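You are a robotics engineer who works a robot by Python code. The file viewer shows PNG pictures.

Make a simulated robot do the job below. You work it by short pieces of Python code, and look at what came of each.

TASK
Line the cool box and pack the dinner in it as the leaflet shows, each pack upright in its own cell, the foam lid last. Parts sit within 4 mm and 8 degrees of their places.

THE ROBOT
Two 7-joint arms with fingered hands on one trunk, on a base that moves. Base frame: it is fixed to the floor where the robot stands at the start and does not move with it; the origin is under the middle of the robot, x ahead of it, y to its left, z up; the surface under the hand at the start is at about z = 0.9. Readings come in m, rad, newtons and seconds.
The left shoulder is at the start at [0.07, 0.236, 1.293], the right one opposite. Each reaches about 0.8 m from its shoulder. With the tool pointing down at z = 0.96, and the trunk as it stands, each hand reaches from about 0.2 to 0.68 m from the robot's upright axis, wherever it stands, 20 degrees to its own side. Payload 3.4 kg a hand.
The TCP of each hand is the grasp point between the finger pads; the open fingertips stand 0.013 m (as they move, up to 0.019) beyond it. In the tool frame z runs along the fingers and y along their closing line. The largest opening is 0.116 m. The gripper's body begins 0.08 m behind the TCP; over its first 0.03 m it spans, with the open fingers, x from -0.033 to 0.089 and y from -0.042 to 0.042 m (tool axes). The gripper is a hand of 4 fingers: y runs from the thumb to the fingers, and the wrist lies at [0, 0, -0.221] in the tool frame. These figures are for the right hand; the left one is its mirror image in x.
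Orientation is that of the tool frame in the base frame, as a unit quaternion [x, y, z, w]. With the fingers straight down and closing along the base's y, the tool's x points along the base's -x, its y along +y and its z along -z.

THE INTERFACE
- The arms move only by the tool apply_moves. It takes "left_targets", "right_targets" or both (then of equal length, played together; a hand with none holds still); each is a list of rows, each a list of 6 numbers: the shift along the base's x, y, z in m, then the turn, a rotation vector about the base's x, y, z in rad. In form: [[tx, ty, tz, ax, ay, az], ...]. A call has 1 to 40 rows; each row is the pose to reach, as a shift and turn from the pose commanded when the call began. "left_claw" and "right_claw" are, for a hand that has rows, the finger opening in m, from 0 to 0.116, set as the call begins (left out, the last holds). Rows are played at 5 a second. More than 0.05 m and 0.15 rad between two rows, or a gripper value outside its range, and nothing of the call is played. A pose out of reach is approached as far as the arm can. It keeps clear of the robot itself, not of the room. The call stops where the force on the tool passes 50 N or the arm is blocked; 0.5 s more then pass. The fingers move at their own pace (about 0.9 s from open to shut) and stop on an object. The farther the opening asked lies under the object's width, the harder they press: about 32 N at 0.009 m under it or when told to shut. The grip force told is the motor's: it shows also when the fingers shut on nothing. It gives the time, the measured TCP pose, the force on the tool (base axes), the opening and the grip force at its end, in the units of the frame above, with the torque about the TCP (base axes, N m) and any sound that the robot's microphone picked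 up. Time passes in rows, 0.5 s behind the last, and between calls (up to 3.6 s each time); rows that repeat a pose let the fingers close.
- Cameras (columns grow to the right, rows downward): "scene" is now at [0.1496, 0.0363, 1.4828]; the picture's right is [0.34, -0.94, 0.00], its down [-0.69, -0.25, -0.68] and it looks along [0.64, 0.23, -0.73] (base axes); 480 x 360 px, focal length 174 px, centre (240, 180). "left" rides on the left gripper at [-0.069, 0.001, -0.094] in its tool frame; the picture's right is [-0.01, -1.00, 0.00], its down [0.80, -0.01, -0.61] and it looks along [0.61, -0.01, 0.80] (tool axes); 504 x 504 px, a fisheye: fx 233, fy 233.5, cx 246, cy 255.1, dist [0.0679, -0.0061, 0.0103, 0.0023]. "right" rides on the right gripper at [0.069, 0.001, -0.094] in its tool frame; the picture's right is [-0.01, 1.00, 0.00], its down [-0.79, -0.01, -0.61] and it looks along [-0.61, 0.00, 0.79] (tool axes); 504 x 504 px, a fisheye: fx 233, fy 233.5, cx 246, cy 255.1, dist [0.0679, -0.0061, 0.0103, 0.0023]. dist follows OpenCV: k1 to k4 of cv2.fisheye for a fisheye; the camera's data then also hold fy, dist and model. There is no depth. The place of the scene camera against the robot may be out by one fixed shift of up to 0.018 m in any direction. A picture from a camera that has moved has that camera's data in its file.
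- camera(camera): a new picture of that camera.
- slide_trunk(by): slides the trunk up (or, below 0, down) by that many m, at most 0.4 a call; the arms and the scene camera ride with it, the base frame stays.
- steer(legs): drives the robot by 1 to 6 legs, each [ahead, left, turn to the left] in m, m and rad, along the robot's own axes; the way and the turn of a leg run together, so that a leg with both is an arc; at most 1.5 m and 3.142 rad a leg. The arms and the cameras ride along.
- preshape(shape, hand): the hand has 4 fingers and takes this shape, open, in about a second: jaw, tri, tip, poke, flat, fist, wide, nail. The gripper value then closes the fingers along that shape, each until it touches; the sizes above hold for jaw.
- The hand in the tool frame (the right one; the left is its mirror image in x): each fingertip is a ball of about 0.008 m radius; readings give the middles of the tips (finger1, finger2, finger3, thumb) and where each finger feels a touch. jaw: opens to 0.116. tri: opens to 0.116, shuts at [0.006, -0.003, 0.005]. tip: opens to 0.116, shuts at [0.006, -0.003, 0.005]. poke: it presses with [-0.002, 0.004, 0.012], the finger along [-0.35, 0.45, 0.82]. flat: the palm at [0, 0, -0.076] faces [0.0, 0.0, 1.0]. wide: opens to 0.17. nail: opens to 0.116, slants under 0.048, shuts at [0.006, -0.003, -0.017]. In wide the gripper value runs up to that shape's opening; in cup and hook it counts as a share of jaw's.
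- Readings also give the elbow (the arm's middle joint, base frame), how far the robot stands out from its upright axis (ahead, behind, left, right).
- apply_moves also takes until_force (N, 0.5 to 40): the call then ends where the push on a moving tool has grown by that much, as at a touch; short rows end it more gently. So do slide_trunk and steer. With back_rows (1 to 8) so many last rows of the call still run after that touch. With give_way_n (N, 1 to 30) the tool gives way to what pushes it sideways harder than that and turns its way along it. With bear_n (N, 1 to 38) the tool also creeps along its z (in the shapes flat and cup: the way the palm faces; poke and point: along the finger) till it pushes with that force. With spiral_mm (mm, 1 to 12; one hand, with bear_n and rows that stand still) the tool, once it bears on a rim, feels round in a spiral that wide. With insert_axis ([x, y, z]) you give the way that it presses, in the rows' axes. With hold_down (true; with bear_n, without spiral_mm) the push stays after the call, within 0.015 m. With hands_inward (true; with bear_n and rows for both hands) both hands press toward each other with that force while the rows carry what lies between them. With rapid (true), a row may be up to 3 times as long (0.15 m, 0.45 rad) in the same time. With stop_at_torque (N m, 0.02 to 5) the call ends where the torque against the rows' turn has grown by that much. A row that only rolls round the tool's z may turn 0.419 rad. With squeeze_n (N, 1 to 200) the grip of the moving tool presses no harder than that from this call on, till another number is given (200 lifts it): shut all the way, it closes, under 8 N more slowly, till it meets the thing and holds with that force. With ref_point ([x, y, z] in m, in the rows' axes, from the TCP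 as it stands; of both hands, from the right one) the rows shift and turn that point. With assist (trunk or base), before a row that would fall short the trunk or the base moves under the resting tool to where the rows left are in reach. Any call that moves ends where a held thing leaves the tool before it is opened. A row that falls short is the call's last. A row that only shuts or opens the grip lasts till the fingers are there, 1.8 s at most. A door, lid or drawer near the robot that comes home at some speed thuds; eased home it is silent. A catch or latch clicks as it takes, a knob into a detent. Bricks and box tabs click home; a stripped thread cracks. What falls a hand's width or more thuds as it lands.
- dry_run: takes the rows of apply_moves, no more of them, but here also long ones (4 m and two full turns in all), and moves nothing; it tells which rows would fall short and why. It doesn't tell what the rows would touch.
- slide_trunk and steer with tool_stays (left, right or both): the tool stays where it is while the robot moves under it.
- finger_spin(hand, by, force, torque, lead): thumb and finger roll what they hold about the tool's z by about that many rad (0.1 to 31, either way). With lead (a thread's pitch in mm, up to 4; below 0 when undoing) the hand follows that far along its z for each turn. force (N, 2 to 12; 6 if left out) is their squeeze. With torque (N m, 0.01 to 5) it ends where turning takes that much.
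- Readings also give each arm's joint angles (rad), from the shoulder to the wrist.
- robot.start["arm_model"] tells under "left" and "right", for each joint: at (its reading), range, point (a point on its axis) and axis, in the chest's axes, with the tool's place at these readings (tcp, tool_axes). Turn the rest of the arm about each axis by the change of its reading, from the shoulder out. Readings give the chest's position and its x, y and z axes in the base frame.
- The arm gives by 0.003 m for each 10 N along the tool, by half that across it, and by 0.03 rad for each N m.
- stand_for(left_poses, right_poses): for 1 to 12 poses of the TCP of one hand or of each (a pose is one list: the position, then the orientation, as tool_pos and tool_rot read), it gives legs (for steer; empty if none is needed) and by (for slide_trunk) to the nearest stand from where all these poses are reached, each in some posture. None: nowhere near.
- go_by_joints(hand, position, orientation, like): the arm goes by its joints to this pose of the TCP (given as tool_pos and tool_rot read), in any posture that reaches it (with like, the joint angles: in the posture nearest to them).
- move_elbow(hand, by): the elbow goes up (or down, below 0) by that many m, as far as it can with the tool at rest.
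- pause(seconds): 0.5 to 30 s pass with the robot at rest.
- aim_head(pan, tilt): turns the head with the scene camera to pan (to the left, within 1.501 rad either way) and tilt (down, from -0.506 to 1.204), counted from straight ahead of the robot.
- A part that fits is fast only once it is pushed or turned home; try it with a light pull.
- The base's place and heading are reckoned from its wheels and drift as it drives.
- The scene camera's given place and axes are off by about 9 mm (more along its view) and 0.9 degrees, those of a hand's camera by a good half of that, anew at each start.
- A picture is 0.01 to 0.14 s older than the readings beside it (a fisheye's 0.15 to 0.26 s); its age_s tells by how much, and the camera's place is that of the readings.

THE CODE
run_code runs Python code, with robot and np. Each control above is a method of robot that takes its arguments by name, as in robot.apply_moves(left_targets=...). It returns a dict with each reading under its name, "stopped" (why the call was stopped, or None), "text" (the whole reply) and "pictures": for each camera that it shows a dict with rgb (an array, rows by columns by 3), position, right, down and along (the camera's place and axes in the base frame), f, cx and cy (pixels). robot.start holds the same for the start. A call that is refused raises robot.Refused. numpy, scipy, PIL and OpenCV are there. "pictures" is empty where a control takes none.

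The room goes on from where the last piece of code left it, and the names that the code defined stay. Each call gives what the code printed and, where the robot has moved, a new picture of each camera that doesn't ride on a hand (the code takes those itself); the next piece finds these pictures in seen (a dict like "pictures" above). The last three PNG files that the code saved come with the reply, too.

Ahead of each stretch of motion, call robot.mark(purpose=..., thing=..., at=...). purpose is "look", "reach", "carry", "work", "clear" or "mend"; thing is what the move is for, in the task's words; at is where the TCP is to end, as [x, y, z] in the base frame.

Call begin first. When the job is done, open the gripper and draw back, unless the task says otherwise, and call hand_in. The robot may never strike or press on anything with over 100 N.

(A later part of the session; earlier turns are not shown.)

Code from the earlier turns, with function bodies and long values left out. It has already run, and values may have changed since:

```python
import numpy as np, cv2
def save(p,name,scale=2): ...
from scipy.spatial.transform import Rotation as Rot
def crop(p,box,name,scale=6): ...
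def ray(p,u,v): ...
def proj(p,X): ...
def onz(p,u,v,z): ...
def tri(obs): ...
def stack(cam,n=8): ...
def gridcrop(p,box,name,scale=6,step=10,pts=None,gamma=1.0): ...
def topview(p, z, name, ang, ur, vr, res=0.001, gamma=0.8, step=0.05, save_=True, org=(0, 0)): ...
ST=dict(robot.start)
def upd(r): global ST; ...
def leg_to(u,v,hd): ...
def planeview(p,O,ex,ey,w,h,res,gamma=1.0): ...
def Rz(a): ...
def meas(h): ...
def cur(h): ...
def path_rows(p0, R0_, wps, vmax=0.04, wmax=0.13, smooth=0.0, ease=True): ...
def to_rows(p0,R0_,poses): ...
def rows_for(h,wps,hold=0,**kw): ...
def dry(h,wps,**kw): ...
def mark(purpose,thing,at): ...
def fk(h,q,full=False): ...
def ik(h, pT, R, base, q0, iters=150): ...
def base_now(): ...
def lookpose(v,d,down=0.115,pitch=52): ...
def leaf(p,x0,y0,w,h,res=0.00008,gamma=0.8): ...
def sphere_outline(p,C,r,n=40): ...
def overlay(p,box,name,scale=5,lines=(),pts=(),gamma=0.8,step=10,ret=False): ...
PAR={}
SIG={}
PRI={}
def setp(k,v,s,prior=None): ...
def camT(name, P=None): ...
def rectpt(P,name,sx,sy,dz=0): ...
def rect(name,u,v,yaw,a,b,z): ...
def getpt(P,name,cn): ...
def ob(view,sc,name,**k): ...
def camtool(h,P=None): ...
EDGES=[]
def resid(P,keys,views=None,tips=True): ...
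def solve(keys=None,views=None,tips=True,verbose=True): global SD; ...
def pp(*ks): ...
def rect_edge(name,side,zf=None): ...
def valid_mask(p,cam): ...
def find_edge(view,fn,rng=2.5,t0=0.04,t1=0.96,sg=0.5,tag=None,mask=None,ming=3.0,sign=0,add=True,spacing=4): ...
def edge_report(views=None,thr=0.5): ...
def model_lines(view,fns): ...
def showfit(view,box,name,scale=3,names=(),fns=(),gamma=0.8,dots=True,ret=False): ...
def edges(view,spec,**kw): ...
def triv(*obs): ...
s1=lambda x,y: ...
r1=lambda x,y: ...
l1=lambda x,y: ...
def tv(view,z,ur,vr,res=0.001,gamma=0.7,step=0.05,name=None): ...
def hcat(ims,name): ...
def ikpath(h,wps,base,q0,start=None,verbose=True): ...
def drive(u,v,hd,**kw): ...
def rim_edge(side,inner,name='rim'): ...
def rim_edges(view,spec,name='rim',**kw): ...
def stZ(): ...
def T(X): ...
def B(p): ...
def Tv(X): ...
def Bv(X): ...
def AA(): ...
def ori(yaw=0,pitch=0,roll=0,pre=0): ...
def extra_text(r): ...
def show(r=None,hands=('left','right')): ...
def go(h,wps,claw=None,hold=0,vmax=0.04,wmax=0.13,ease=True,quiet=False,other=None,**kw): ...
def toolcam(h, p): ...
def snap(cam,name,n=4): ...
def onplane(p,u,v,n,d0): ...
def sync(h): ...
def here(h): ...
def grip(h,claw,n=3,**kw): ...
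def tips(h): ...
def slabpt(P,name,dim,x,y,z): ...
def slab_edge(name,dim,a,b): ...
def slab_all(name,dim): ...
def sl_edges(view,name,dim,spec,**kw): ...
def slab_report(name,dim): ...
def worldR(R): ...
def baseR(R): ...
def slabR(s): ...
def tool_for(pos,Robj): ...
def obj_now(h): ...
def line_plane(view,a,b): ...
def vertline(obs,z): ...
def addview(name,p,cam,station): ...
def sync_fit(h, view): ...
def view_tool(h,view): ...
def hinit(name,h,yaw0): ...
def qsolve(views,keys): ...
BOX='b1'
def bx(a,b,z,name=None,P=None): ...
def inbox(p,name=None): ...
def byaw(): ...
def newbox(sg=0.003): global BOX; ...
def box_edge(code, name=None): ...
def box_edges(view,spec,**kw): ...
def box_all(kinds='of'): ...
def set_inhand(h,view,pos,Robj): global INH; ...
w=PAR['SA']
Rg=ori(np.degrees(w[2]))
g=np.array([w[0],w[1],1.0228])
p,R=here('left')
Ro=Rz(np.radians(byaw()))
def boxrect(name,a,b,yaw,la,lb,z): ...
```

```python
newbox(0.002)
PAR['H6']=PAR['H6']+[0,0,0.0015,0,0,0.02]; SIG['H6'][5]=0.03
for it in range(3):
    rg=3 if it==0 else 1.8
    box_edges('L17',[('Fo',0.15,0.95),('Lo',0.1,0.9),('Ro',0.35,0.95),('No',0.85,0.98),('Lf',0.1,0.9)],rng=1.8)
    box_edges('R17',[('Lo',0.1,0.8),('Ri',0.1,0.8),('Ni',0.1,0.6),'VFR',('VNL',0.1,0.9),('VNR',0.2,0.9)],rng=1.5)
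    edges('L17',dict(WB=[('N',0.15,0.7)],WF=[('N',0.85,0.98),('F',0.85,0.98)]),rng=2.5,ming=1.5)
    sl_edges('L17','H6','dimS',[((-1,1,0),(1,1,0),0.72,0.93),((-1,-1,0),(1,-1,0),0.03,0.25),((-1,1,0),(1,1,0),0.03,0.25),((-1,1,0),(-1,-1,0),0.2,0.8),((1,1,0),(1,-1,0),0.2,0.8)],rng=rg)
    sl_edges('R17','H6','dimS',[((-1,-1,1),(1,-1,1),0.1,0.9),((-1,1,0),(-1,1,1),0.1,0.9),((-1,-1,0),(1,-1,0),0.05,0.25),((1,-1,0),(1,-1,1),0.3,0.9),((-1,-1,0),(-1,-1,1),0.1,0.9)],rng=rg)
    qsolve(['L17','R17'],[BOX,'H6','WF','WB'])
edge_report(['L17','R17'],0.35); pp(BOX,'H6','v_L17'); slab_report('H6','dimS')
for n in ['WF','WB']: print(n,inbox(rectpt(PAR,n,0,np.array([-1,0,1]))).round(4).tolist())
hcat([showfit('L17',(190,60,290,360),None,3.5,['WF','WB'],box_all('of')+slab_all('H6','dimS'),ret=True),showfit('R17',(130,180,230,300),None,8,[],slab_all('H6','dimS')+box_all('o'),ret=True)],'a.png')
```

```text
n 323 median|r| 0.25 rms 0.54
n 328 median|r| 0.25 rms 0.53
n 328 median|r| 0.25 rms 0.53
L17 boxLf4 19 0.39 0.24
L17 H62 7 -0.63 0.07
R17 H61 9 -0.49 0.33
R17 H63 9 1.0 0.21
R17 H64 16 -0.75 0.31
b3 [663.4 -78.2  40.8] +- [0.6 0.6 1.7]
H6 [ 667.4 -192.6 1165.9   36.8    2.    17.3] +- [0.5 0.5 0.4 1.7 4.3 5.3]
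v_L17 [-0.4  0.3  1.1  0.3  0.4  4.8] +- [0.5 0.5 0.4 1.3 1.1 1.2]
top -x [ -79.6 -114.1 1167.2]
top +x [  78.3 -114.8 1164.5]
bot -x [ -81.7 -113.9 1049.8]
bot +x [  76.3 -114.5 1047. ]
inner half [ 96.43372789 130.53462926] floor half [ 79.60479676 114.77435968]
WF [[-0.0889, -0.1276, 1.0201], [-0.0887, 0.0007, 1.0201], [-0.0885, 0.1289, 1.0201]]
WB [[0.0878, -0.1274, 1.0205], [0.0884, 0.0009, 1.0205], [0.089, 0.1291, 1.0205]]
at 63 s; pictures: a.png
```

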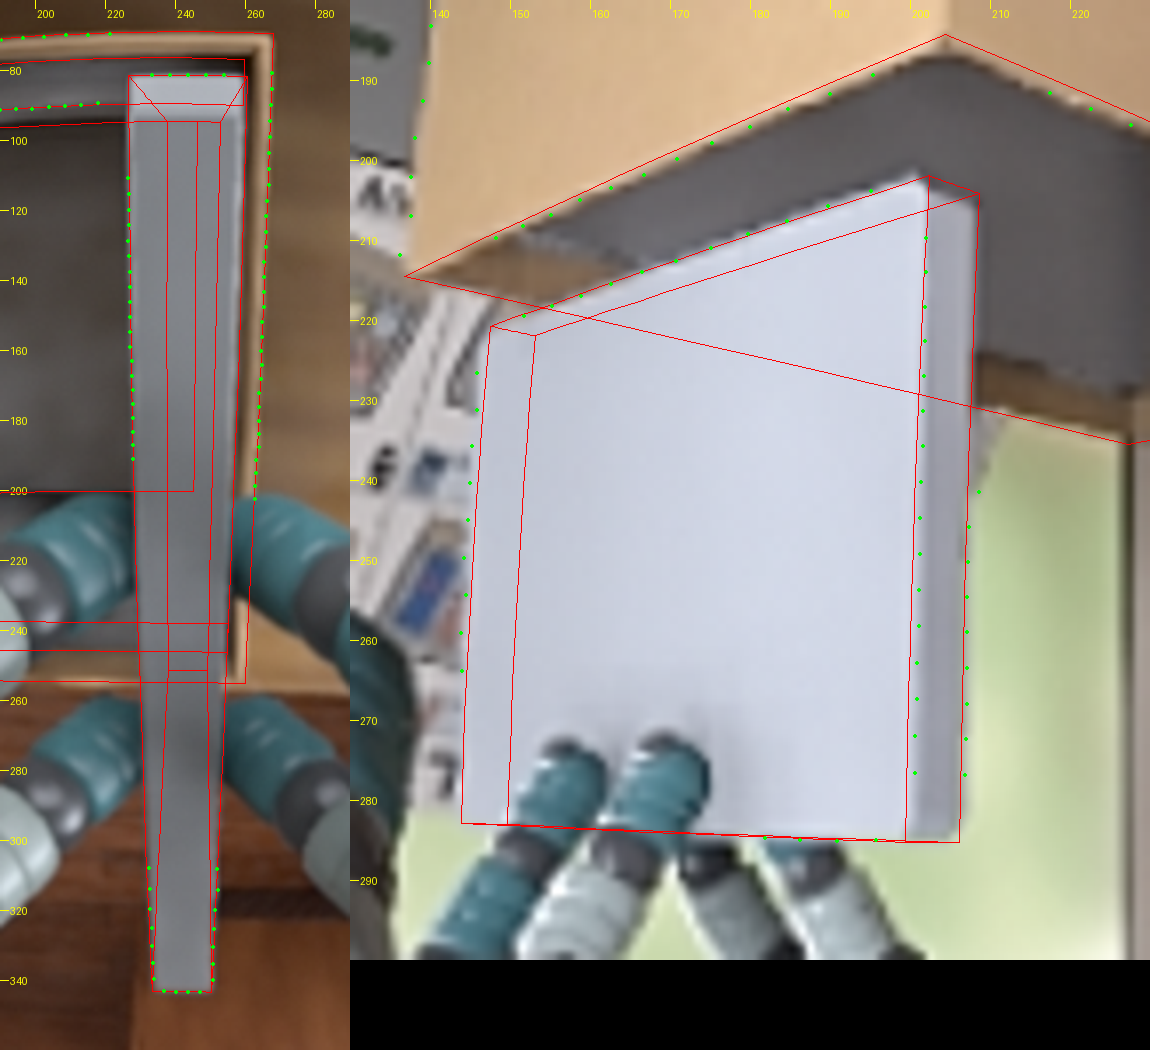

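```python
EDGES[:]=[e for e in EDGES if not(e['view']=='L17' and e['tag']=='H63')]
setp('dimS',[0.160,0.0125,0.1175],[0.002,0.0003,0.001])
qsolve(['L17','R17'],[BOX,'H6','WF','WB','dimS']); edge_report(['L17','R17'],0.35); pp('H6','dimS'); slab_report('H6','dimS')
```

```text
n 324 median|r| 0.18 rms 0.35
L17 boxLf4 19 0.42 0.27
H6 [ 666.  -193.1 1166.5   41.5   -3.2    7.6] +- [0.5 0.5 0.6 1.9 4.7 6.5]
dimS [162.6  12.2 117.4] +- [0.6 0.2 0.6]
top -x [ -83.5 -115.1 1167.1]
top +x [  79.1 -114.8 1165.9]
bot -x [ -84.4 -115.5 1049.7]
bot +x [  78.2 -115.2 1048.5]
inner half [ 96.43372789 130.53462926] floor half [ 79.60479676 114.77435968]
at 63 s; pictures: none, as the robot has not moved
```

```python
s=PAR['H6'].copy(); set_inhand('left','L17',s[:3],slabR(s))
Ro=Rz(np.radians(byaw())); Ro2=Ro*Rot.from_rotvec([-0.003,0,0])
r=go('left',[tool_for(bx(-0.0004,-0.1165,1.156),Ro)+(0.008,),tool_for(bx(-0.0004,-0.1175,1.146),Ro)+(0.006,),tool_for(bx(-0.0004,-0.118,1.128),Ro)+(0.004,),tool_for(bx(-0.0004,-0.122,1.068),Ro2)+(0.02,),tool_for(bx(-0.0004,-0.1228,1.0535),Ro2)+(0.008,)],until_force=2.5,hold=1)
```

```text
tool [ 0.6679 -0.1935  1.1627] in hand [ 1.8  0.5 -3.8]
left err mm [0.2 1.  0.3] deg [ 0.18 -0.11  0.13]
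t 68.6 stopped: None
left T [ 0.6702 -0.2002  1.05  ] F [-0.2  0.6 -0.5] M [ 0.01 -0.    0.  ] open 0.0081 grip 10.3 q [ 1.4   0.39 -1.36  0.99 -1.8   1.6  -0.07]
base [0.1464 0.1558] hd -50.32 chest z 1.3082
at 69 s; pictures: scene
```

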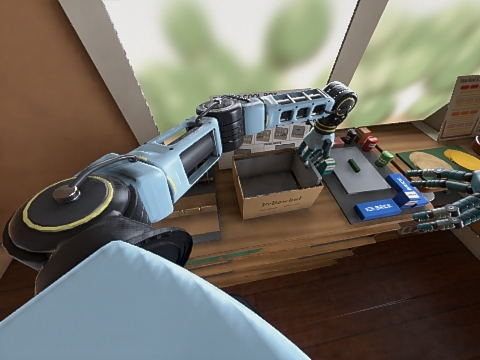

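```python
L18=snap('left','L18');R18=snap('right','R18'); hinit('H7','left',byaw())
hcat([showfit('L18',(130,0,320,380),None,3,[],slab_all('H7','dimS')+box_all('of'),ret=True),overlay(L18,(200,0,300,380),None,3,ret=True),showfit('R18',(125,175,245,260),None,6,[],slab_all('H7','dimS')+box_all('o'),ret=True)],'a.png')
```

```text
L18 tool by cam [ 0.6702 -0.2007  1.0485] vs cmd mm [ 0.2  0.6 -1.2] deg [ 0.04 -0.14  0.13]
R18 tool by cam [ 0.4293 -0.3324  1.1493] vs cmd mm [-0.5 -2.5 -0.7] deg [ 0.04  0.09 -0.06]
at 69 s; pictures: a.png
```

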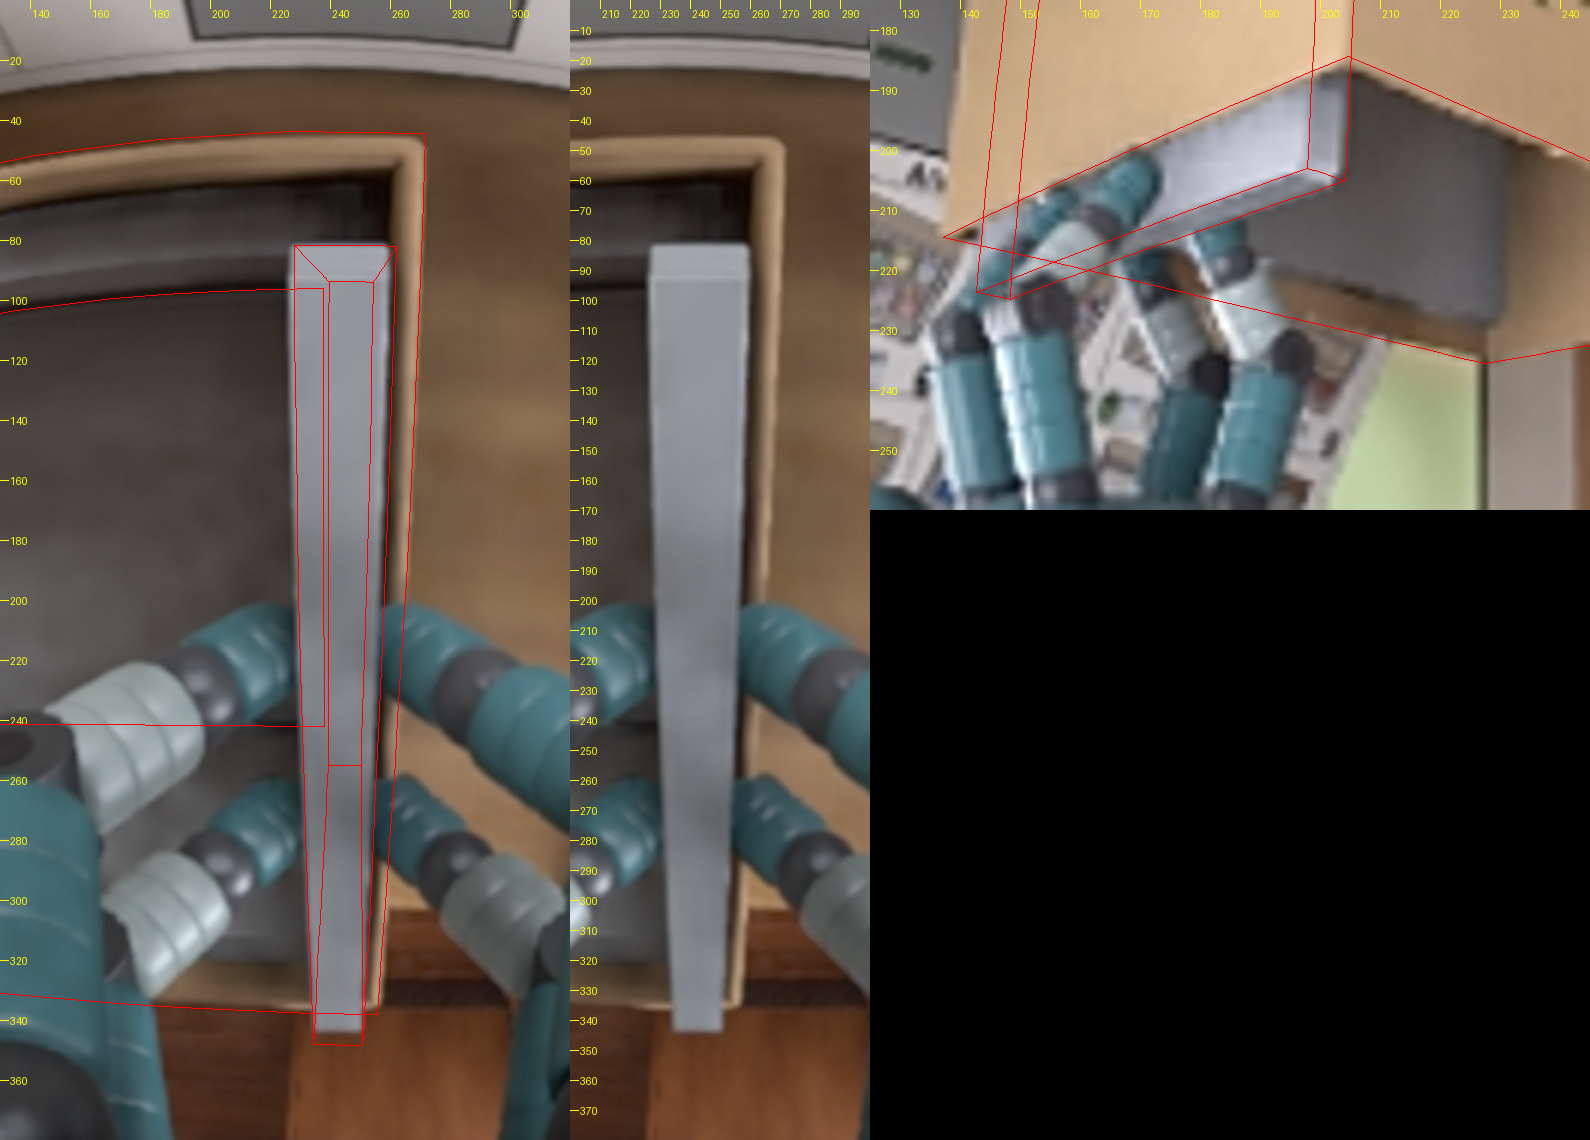

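```python
p,R=here('left')
mark('clear','short foam wall',p+[0,0,0.04])
grip('left',0.026,n=2)
L19=snap('left','L19')
boxrect('WR',0,-0.1225,0,0.162,0.0123,1.0205)
showfit('L19',(0,0,400,380),'a.png',3,['WR'],box_all('o'))
```

```text
left err mm [0.1 1.1 0.2] deg [ 0.06 -0.09  0.13]
t 69.9 stopped: None
left T [ 0.6702 -0.2002  1.0499] F [-0.1 -0.1 -0.8] M [ 0.    0.01 -0.01] open 0.0259 grip 0.0 q [ 1.4   0.39 -1.36  0.99 -1.8   1.6  -0.07]
base [0.1464 0.1558] hd -50.32 chest z 1.3082
L19 tool by cam [ 0.6701 -0.2007  1.0484] vs cmd mm [ 0.1  0.6 -1.3] deg [ 0.03 -0.15  0.14]
at 70 s; pictures: scene, a.png
```

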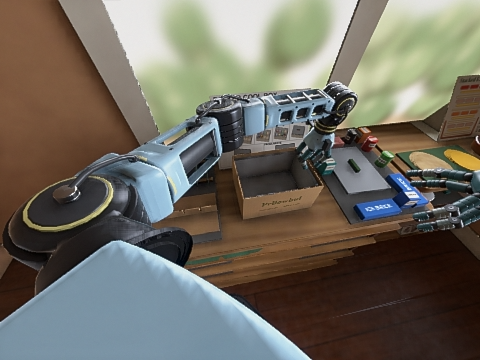

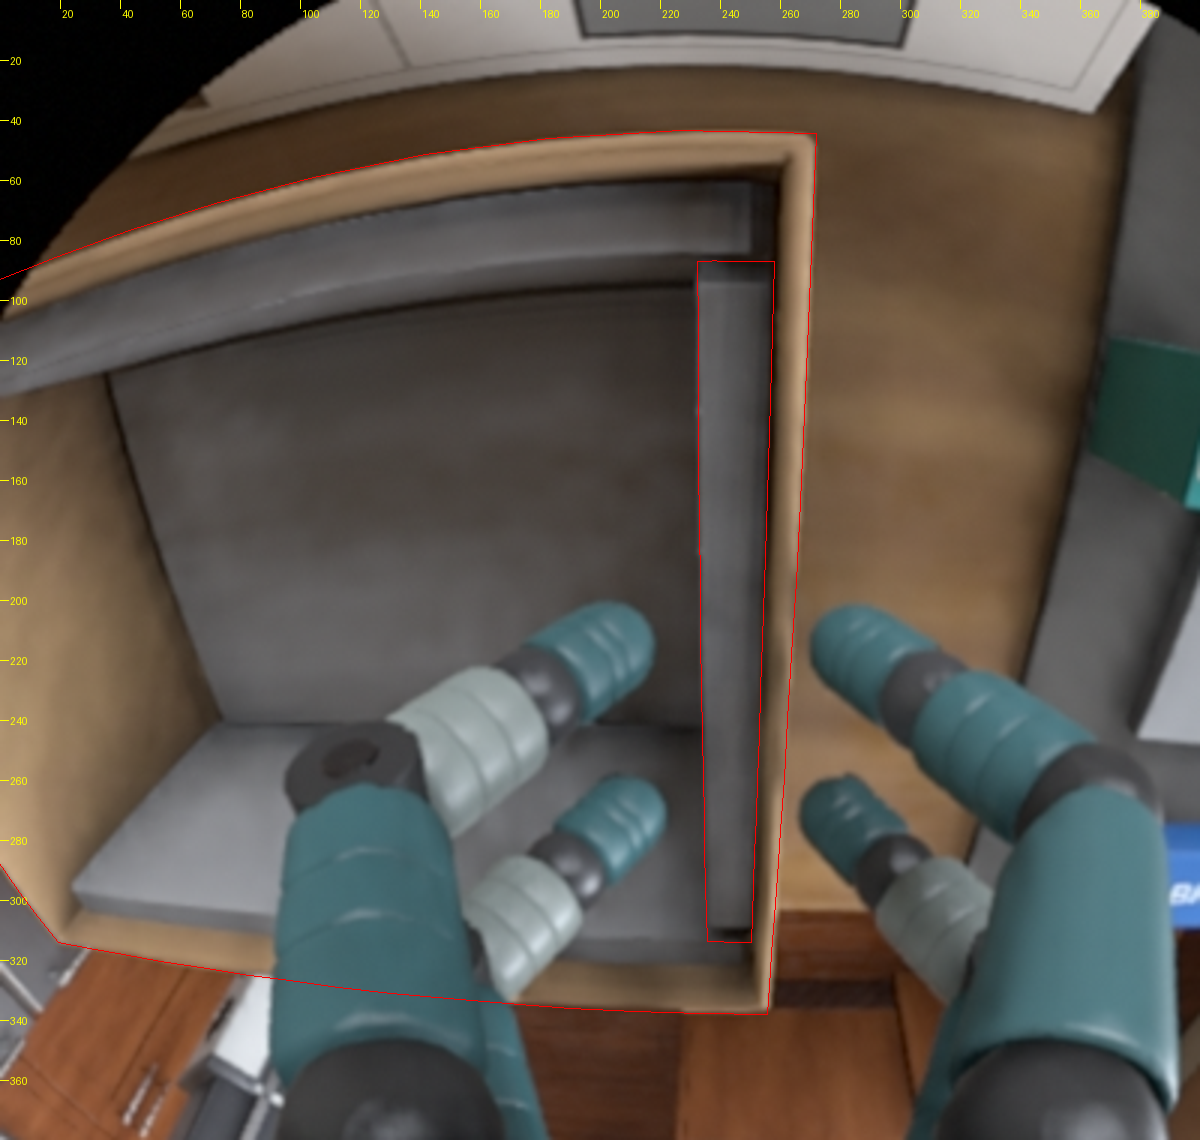

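```python
w=PAR['SB']; Rg=ori(np.degrees(w[2])); g=np.array([w[0]-0.0015,w[1],1.021])
p,R=here('left')
mark('reach','second short foam wall',g)
go('left',[(p+[0,0,0.03],R),((0.79,0.30,1.08),Rg),(g+[0,0,0.045],Rg),(g+[0,0,0.02],Rg,0.02),(g,Rg,0.012)],claw=0.026)
L20=snap('left','L20')
grip('left',0.0,squeeze_n=10,n=2); print(ST['left_touch'])
p,R=here('left')
INH=(np.array([0.0,0,-0.003]),worldR(R).inv()*Rz(PAR['SB'][2]))
Ro=Rz(np.radians(byaw()))
ok=len(ST['left_touch'])==4 and ST['left_opening']>0.006
if ok:
    mark('carry','second short foam wall',bx(0,0.1225,1.05))
    go('left',[(p+[0,0,0.03],R,0.02),(p+[0,0,0.12],R),(p+[-0.01,-0.03,0.143],R),tool_for(bx(0,0.116,1.163),Ro)])
showfit('L20',(100,0,400,380),'a.png',2,['SB'])
```

```text
left err mm [-0.   1.3  0.1] deg [-0.07  0.25 -0.2 ]
t 74.9 stopped: None
left T [0.8018 0.356  1.0211] F [-0.1  0.3 -0.1] M [-0.02 -0.03  0.03] open 0.0259 grip 0.2 q [ 1.24  1.95 -1.56  1.6  -1.45  1.28 -1.04]
base [0.1464 0.1558] hd -50.32 chest z 1.3046
L20 tool by cam [0.802  0.3564 1.0222] vs cmd mm [0.2 1.7 1.2] deg [-0.08  0.26 -0.34]
left err mm [-0.  1.  0.] deg [-0.07  0.25 -0.2 ]
t 76.6 stopped: None
left T [0.8017 0.3557 1.021 ] F [-0.2 -0.8 -0.1] M [-0.   -0.01  0.02] open 0.0075 grip 10.3 q [ 1.24  1.95 -1.56  1.6  -1.45  1.28 -1.04]
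base [0.1464 0.1558] hd -50.32 chest z 1.3046
[[-0.0203, 0.0068, 0.0043], [0.0183, 0.0074, 0.0043], [0.0192, -0.0048, 0.0044], [-0.0191, -0.0049, 0.004]]
left err mm [-2.5 -0.2 -1.9] deg [-0.11  0.02  0.16]
t 80.0 stopped: None
left T [0.6565 0.0375 1.1581] F [-0.6  0.3  0.3] M [-0.01 -0.01  0.01] open 0.0076 grip 9.5 q [ 1.32  1.27 -1.05  2.01 -1.52  1.85  0.08]
base [0.1463 0.1557] hd -50.32 chest z 1.3068
at 80 s; pictures: scene, a.png
```

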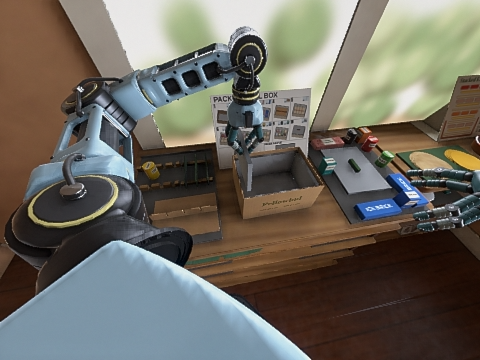

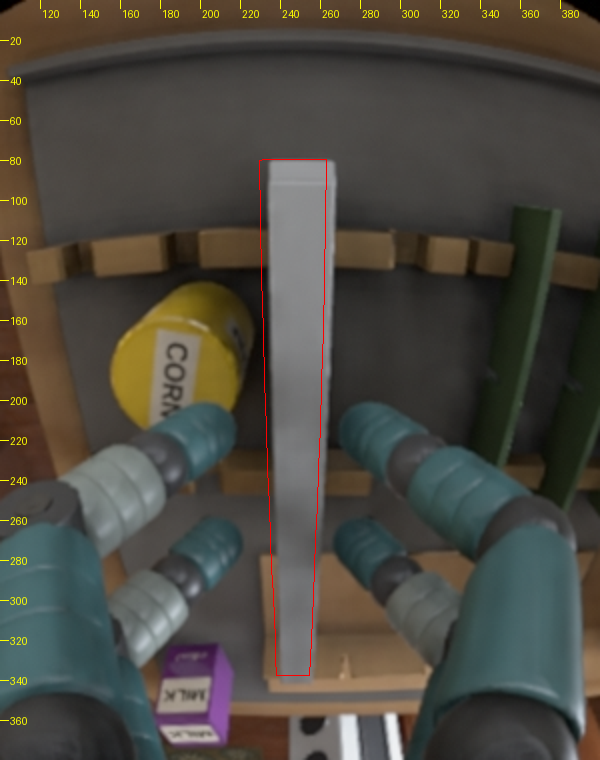

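```python
L21=snap('left','L21');R21=snap('right','R21'); S21=snap('scene','S21'); hinit('H8','left',byaw())
showfit('L21',(170,0,504,380),'a.png',3.5,['WF','WB','WR'],box_all('of')+slab_all('H8','dimS'))
showfit('R21',(170,170,310,310),'b.png',7,[],slab_all('H8','dimS')+box_all('o'))
```

```text
L21 tool by cam [0.658  0.0373 1.1594] vs cmd mm [-1.  -0.4 -0.6] deg [-0.16 -0.02  0.05]
R21 tool by cam [ 0.4296 -0.3303  1.1499] vs cmd mm [-0.2 -0.5 -0.1] deg [ 0.05  0.07 -0.01]
at 80 s; pictures: a.png, b.png
```

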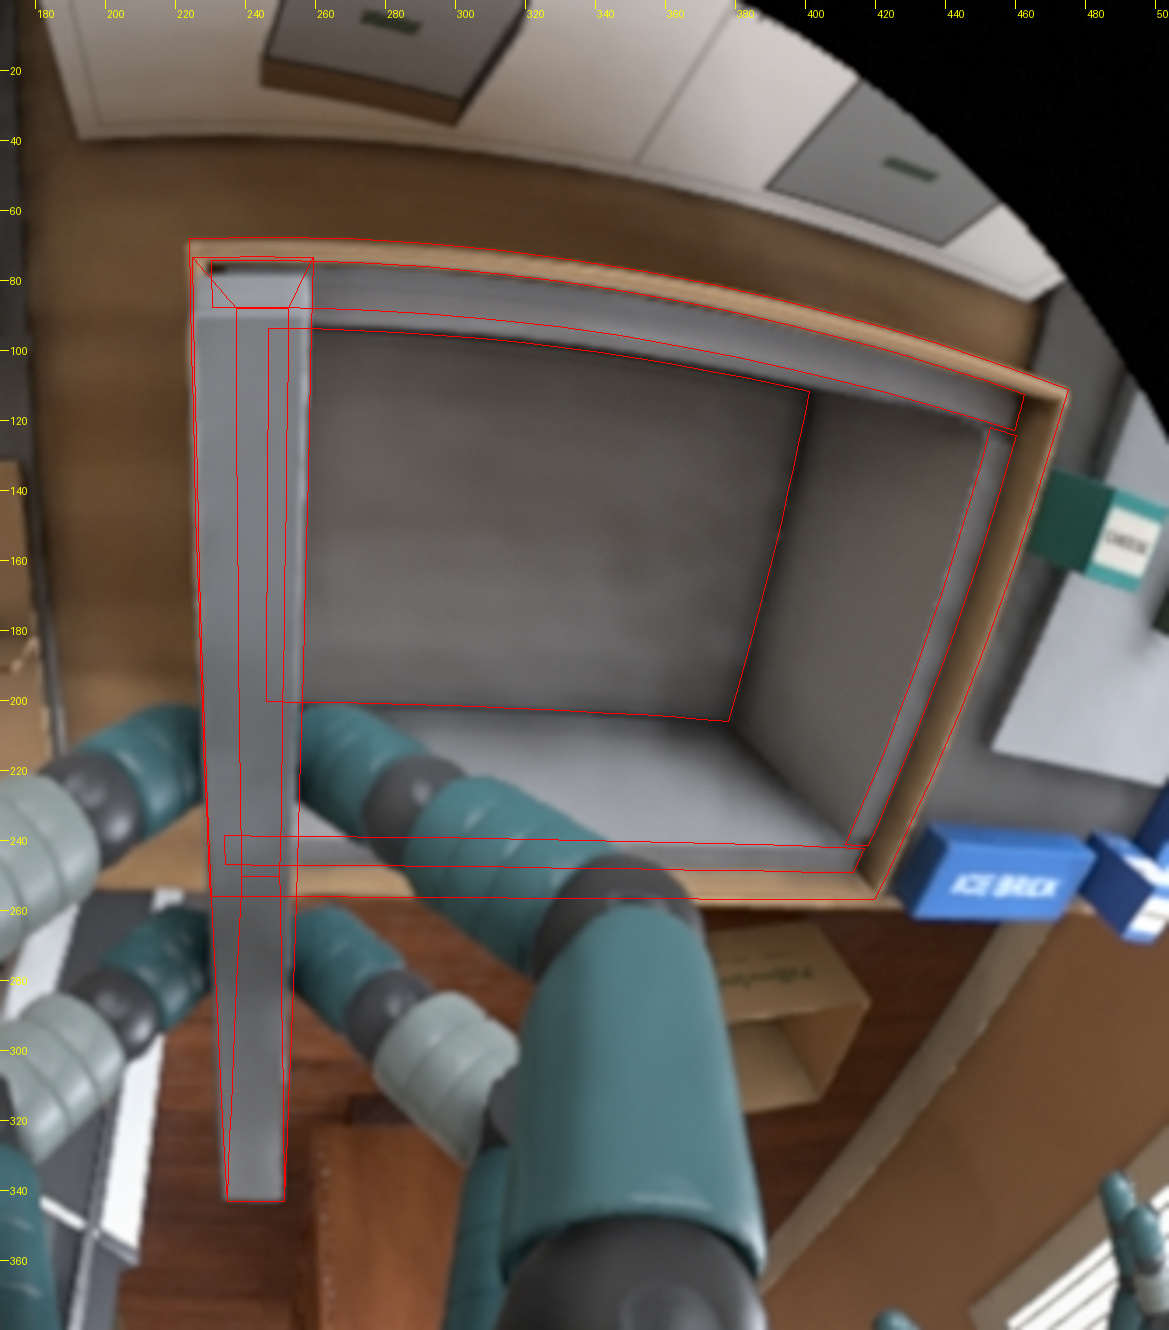

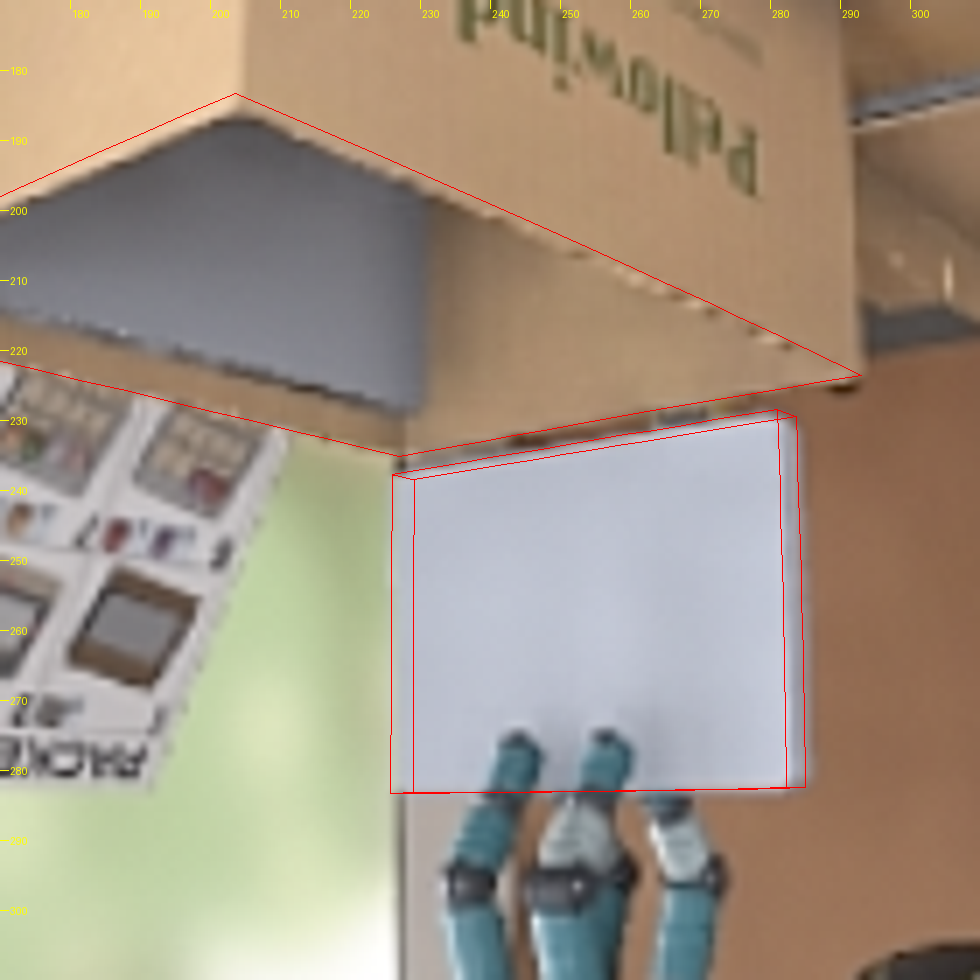

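```python
SIG['dimS']=np.array([0.0005,0.0002,0.0005]); PRI['dimS']=PAR['dimS'].copy()
for it in range(3):
    rg=2.5 if it==0 else 1.8
    box_edges('L21',[('Fo',0.05,0.85),('Ro',0.1,0.9),('No',0.03,0.25),('Lo',0.5,0.95)],rng=1.8)
    box_edges('R21',[('Lo',0.1,0.8),('Ri',0.1,0.8),('Ni',0.1,0.6),'VFR',('VNL',0.1,0.9),('VNR',0.2,0.9)],rng=1.5)
    edges('L21',dict(WB=[('F',0.1,0.85)],WF=[('N',0.03,0.25),('F',0.03,0.25)]),rng=2.5,ming=1.5)
    sl_edges('L21','H8','dimS',[((-1,-1,0),(1,-1,0),0.72,0.93),((-1,-1,0),(1,-1,0),0.03,0.25),((-1,1,0),(1,1,0),0.03,0.25),((1,1,0),(1,-1,0),0.3,0.8)],rng=rg)
    sl_edges('R21','H8','dimS',[((-1,-1,1),(1,-1,1),0.1,0.9),((-1,1,0),(-1,1,1),0.1,0.9),((-1,-1,0),(1,-1,0),0.05,0.25),((1,-1,0),(1,-1,1),0.1,0.9),((-1,-1,0),(1,-1,0),0.8,0.95)],rng=rg)
    qsolve(['L17','R17','L21','R21'],[BOX,'H6','H8','WF','WB','dimS'])
edge_report(['L21','R21'],0.35); pp(BOX,'H8','v_L21','dimS'); slab_report('H8','dimS')
for n in ['WF','WB']: print(n,inbox(rectpt(PAR,n,0,np.array([-1,0,1]))).round(4).tolist())
```

```text
n 609 median|r| 0.19 rms 0.48
n 620 median|r| 0.19 rms 0.42
n 622 median|r| 0.19 rms 0.4
L21 boxNo2 8 0.7 0.17
R21 boxNi2 13 -0.35 0.53
L21 WFN 8 -0.32 0.62
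L21 WFF 6 -0.02 0.48
b3 [663.5 -77.7  39.1] +- [0.4 0.4 1.2]
H8 [ 658.7   37.9 1162.3   37.2   -2.4    4.8] +- [0.5 0.4 0.5 1.7 5.4 5. ]
v_L21 [ 0.4 -1.3  1.2  1.7 -1.5 -1.1] +- [0.5 0.5 0.4 1.3 1.2 1.3]
dimS [163.   12.1 117.4] +- [0.3 0.1 0.4]
top -x [ -81.8  115.9 1162.7]
top +x [  81.1  115.6 1161.9]
bot -x [ -82.4  115.6 1045.3]
bot +x [  80.6  115.3 1044.5]
inner half [ 96.43372789 130.53462926] floor half [ 79.60479676 114.77435968]
WF [[-0.0874, -0.1282, 1.0197], [-0.0881, 0.0, 1.0197], [-0.0889, 0.1283, 1.0197]]
WB [[0.089, -0.1277, 1.0215], [0.0891, 0.0005, 1.0215], [0.0892, 0.1288, 1.0215]]
at 80 s; pictures: none, as the robot has not moved
```

```python
s=PAR['H8'].copy(); set_inhand('left','L21',s[:3],slabR(s))
Ro=Rz(np.radians(byaw())); Ro2=Ro*Rot.from_rotvec([0.003,0,0])
r=go('left',[tool_for(bx(0.0001,0.1165,1.154),Ro)+(0.008,),tool_for(bx(0.0001,0.1175,1.146),Ro)+(0.006,),tool_for(bx(0.0001,0.118,1.128),Ro)+(0.004,),tool_for(bx(0.0001,0.122,1.068),Ro2)+(0.02,),tool_for(bx(0.0001,0.1228,1.0535),Ro2)+(0.008,)],until_force=2.5,hold=1)
```

```text
tool [0.6585 0.0372 1.1575] in hand [-0.2  0.7 -4.8]
left err mm [0.7 1.5 4.1] deg [-0.09  0.11 -0.1 ]
t 85.3 stopped: None
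left T [0.6594 0.0459 1.0528] F [0.1 0.5 0.4] M [-0.01 -0.01 -0.02] open 0.0072 grip 10.0 q [ 1.1   1.33 -1.17  2.05 -1.7   1.58  0.04]
base [0.1464 0.1558] hd -50.32 chest z 1.3067
at 85 s; pictures: scene
```

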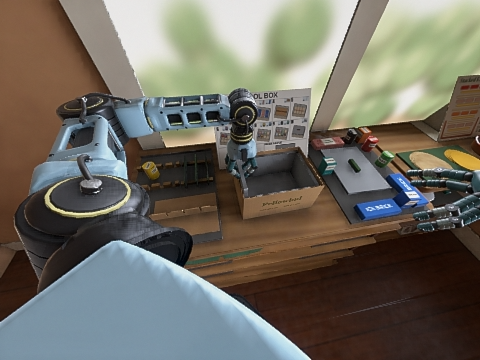

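```python
L22=snap('left','L22');R22=snap('right','R22'); hinit('H9','left',byaw())
hcat([showfit('L22',(180,0,370,380),None,3,[],slab_all('H9','dimS')+box_all('of'),ret=True),overlay(L22,(200,0,300,380),None,3,ret=True),showfit('R22',(190,175,310,260),None,6,[],slab_all('H9','dimS')+box_all('o'),ret=True)],'a.png')
```

```text
L22 tool by cam [0.6603 0.045  1.052 ] vs cmd mm [1.6 0.7 3.3] deg [-0.14  0.06 -0.07]
R22 tool by cam [ 0.4298 -0.3306  1.1498] vs cmd mm [-0.1 -0.7 -0.2] deg [ 0.08  0.08 -0.  ]
at 85 s; pictures: a.png
```

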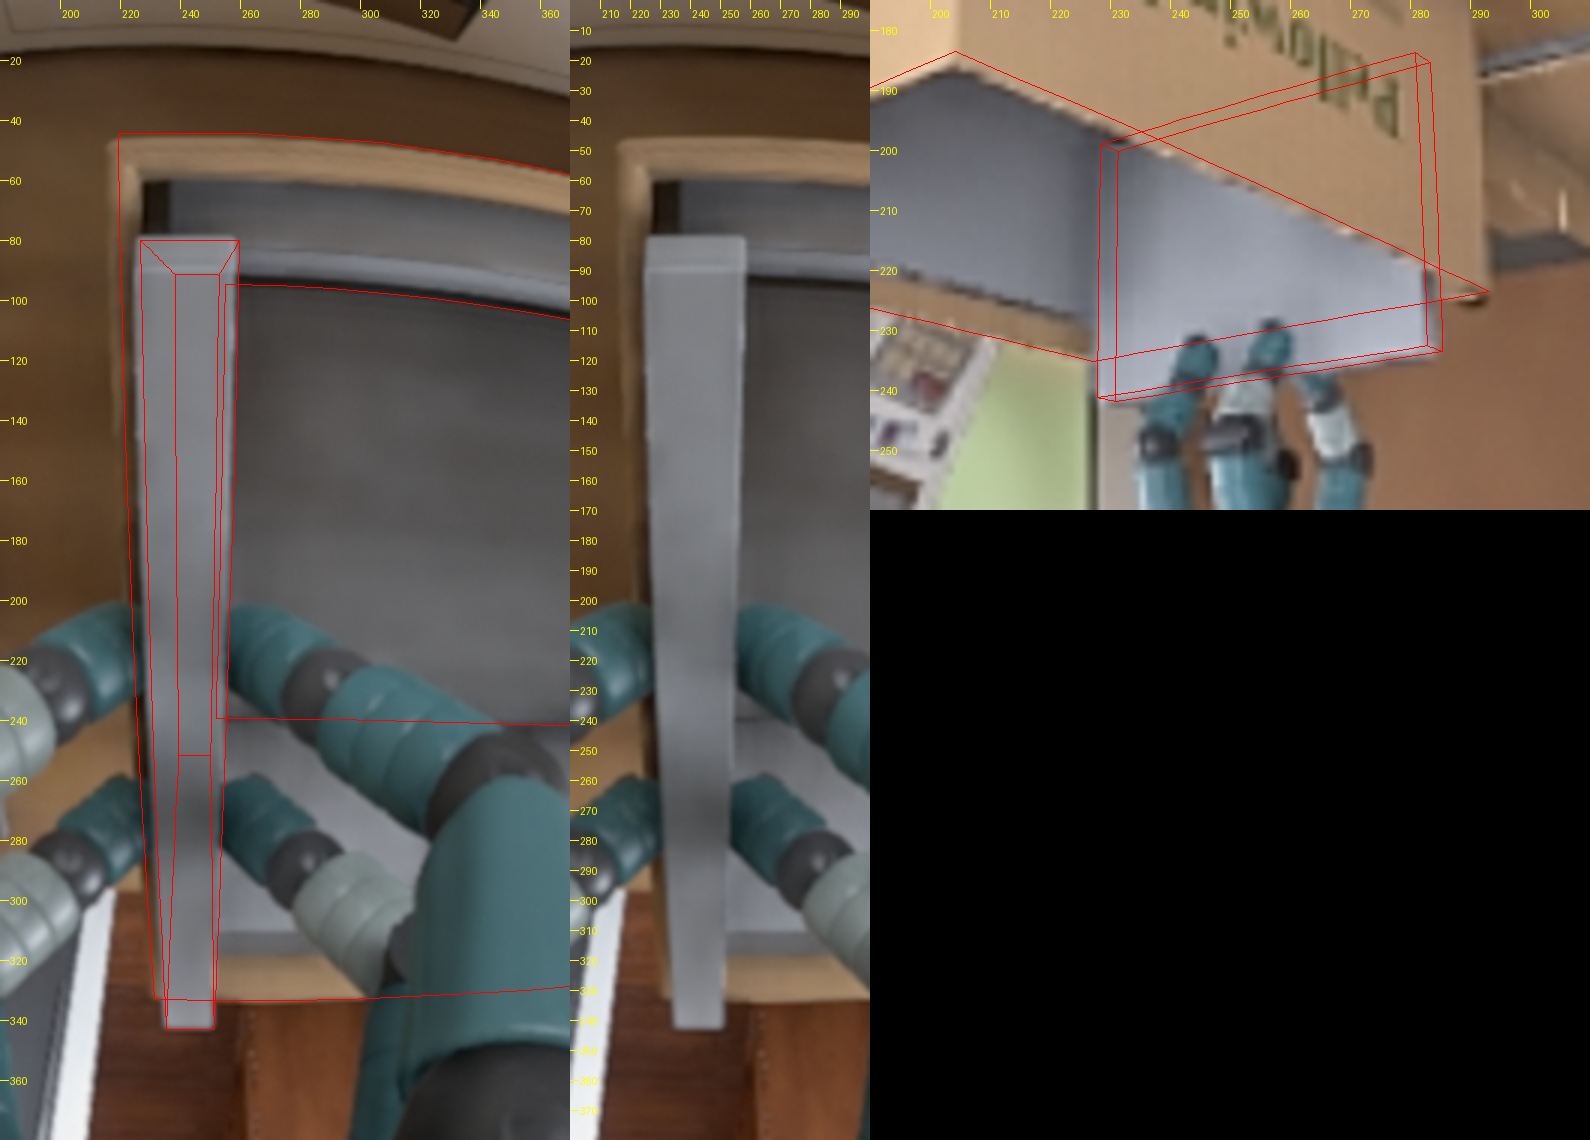

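```python
p,R=here('left')
mark('clear','second short foam wall',p+[0,0,0.04])
grip('left',0.026,n=2)
L23=snap('left','L23')
boxrect('WL',0,0.1225,0,0.162,0.0123,1.0205)
showfit('L23',(150,0,504,380),'a.png',3,['WL'],box_all('o'))
```

```text
left err mm [0.8 1.6 4.1] deg [-0.09  0.11 -0.1 ]
t 86.5 stopped: None
left T [0.6594 0.0459 1.0528] F [-0.3  0.4 -0.5] M [-0.08 -0.   -0.01] open 0.0261 grip 0.0 q [ 1.1   1.33 -1.17  2.05 -1.7   1.58  0.04]
base [0.1464 0.1558] hd -50.32 chest z 1.3067
L23 tool by cam [0.6603 0.0451 1.0521] vs cmd mm [1.6 0.8 3.4] deg [-0.13  0.07 -0.06]
at 87 s; pictures: scene, a.png
```

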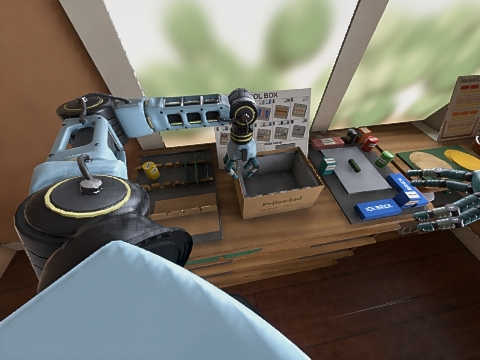

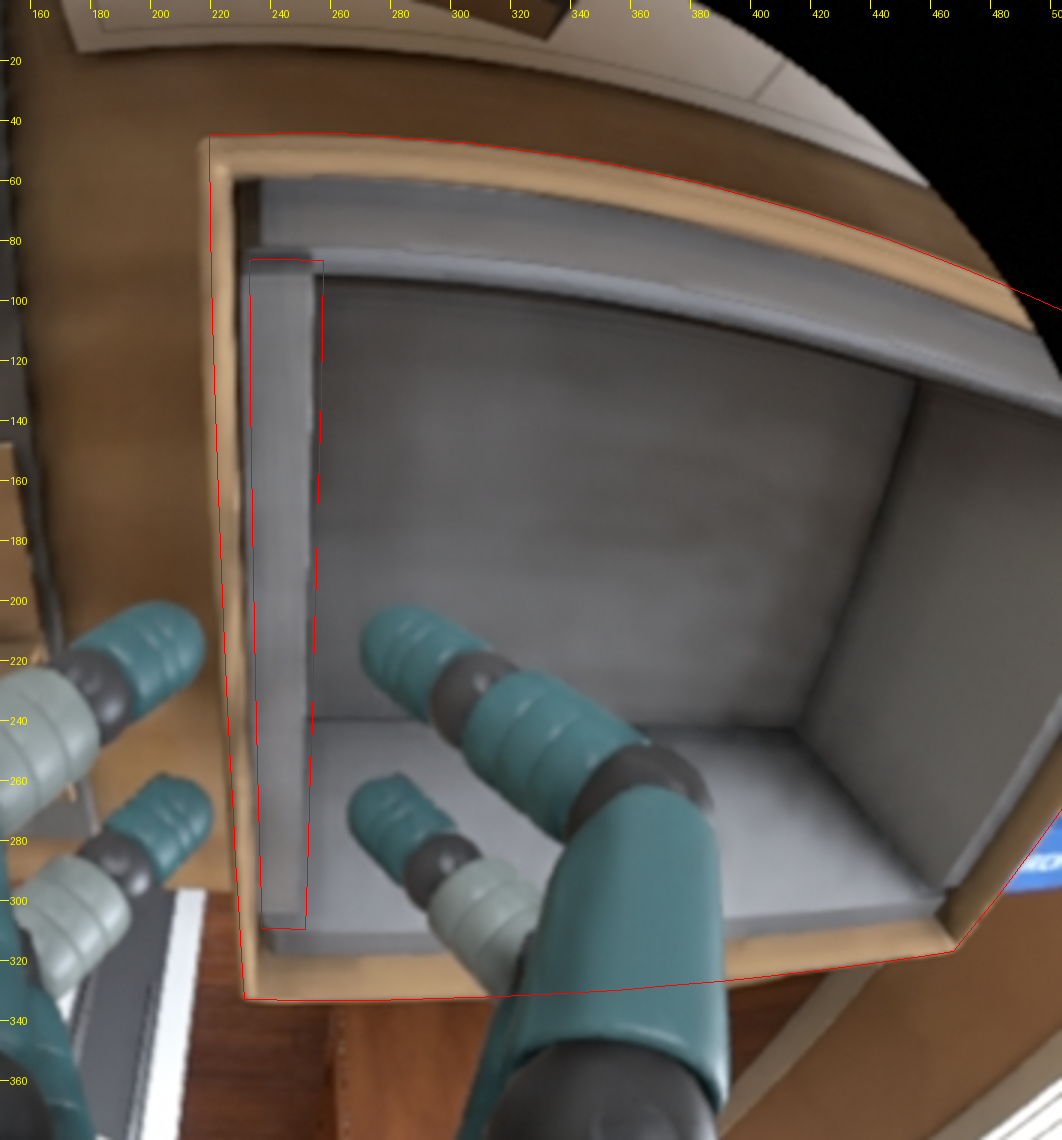

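```python
rect('IB1',0.515,-0.455,91,0.155,0.055,0.93); rect('IB2',0.585,-0.615,1,0.155,0.055,0.93); rect('MT',0.885,-0.455,91,0.155,0.055,0.93)
showfit('R0',(100,150,280,345),'a.png',6,['IB1','IB2','MT','lid'])
showfit('R3',(70,0,440,190),'b.png',4,['IB1','IB2','MT','lid'])
showfit('S1',(310,145,465,275),'c.png',8,['IB1','IB2','MT','lid'])
```

```text
at 87 s; pictures: a.png, b.png, c.png
```

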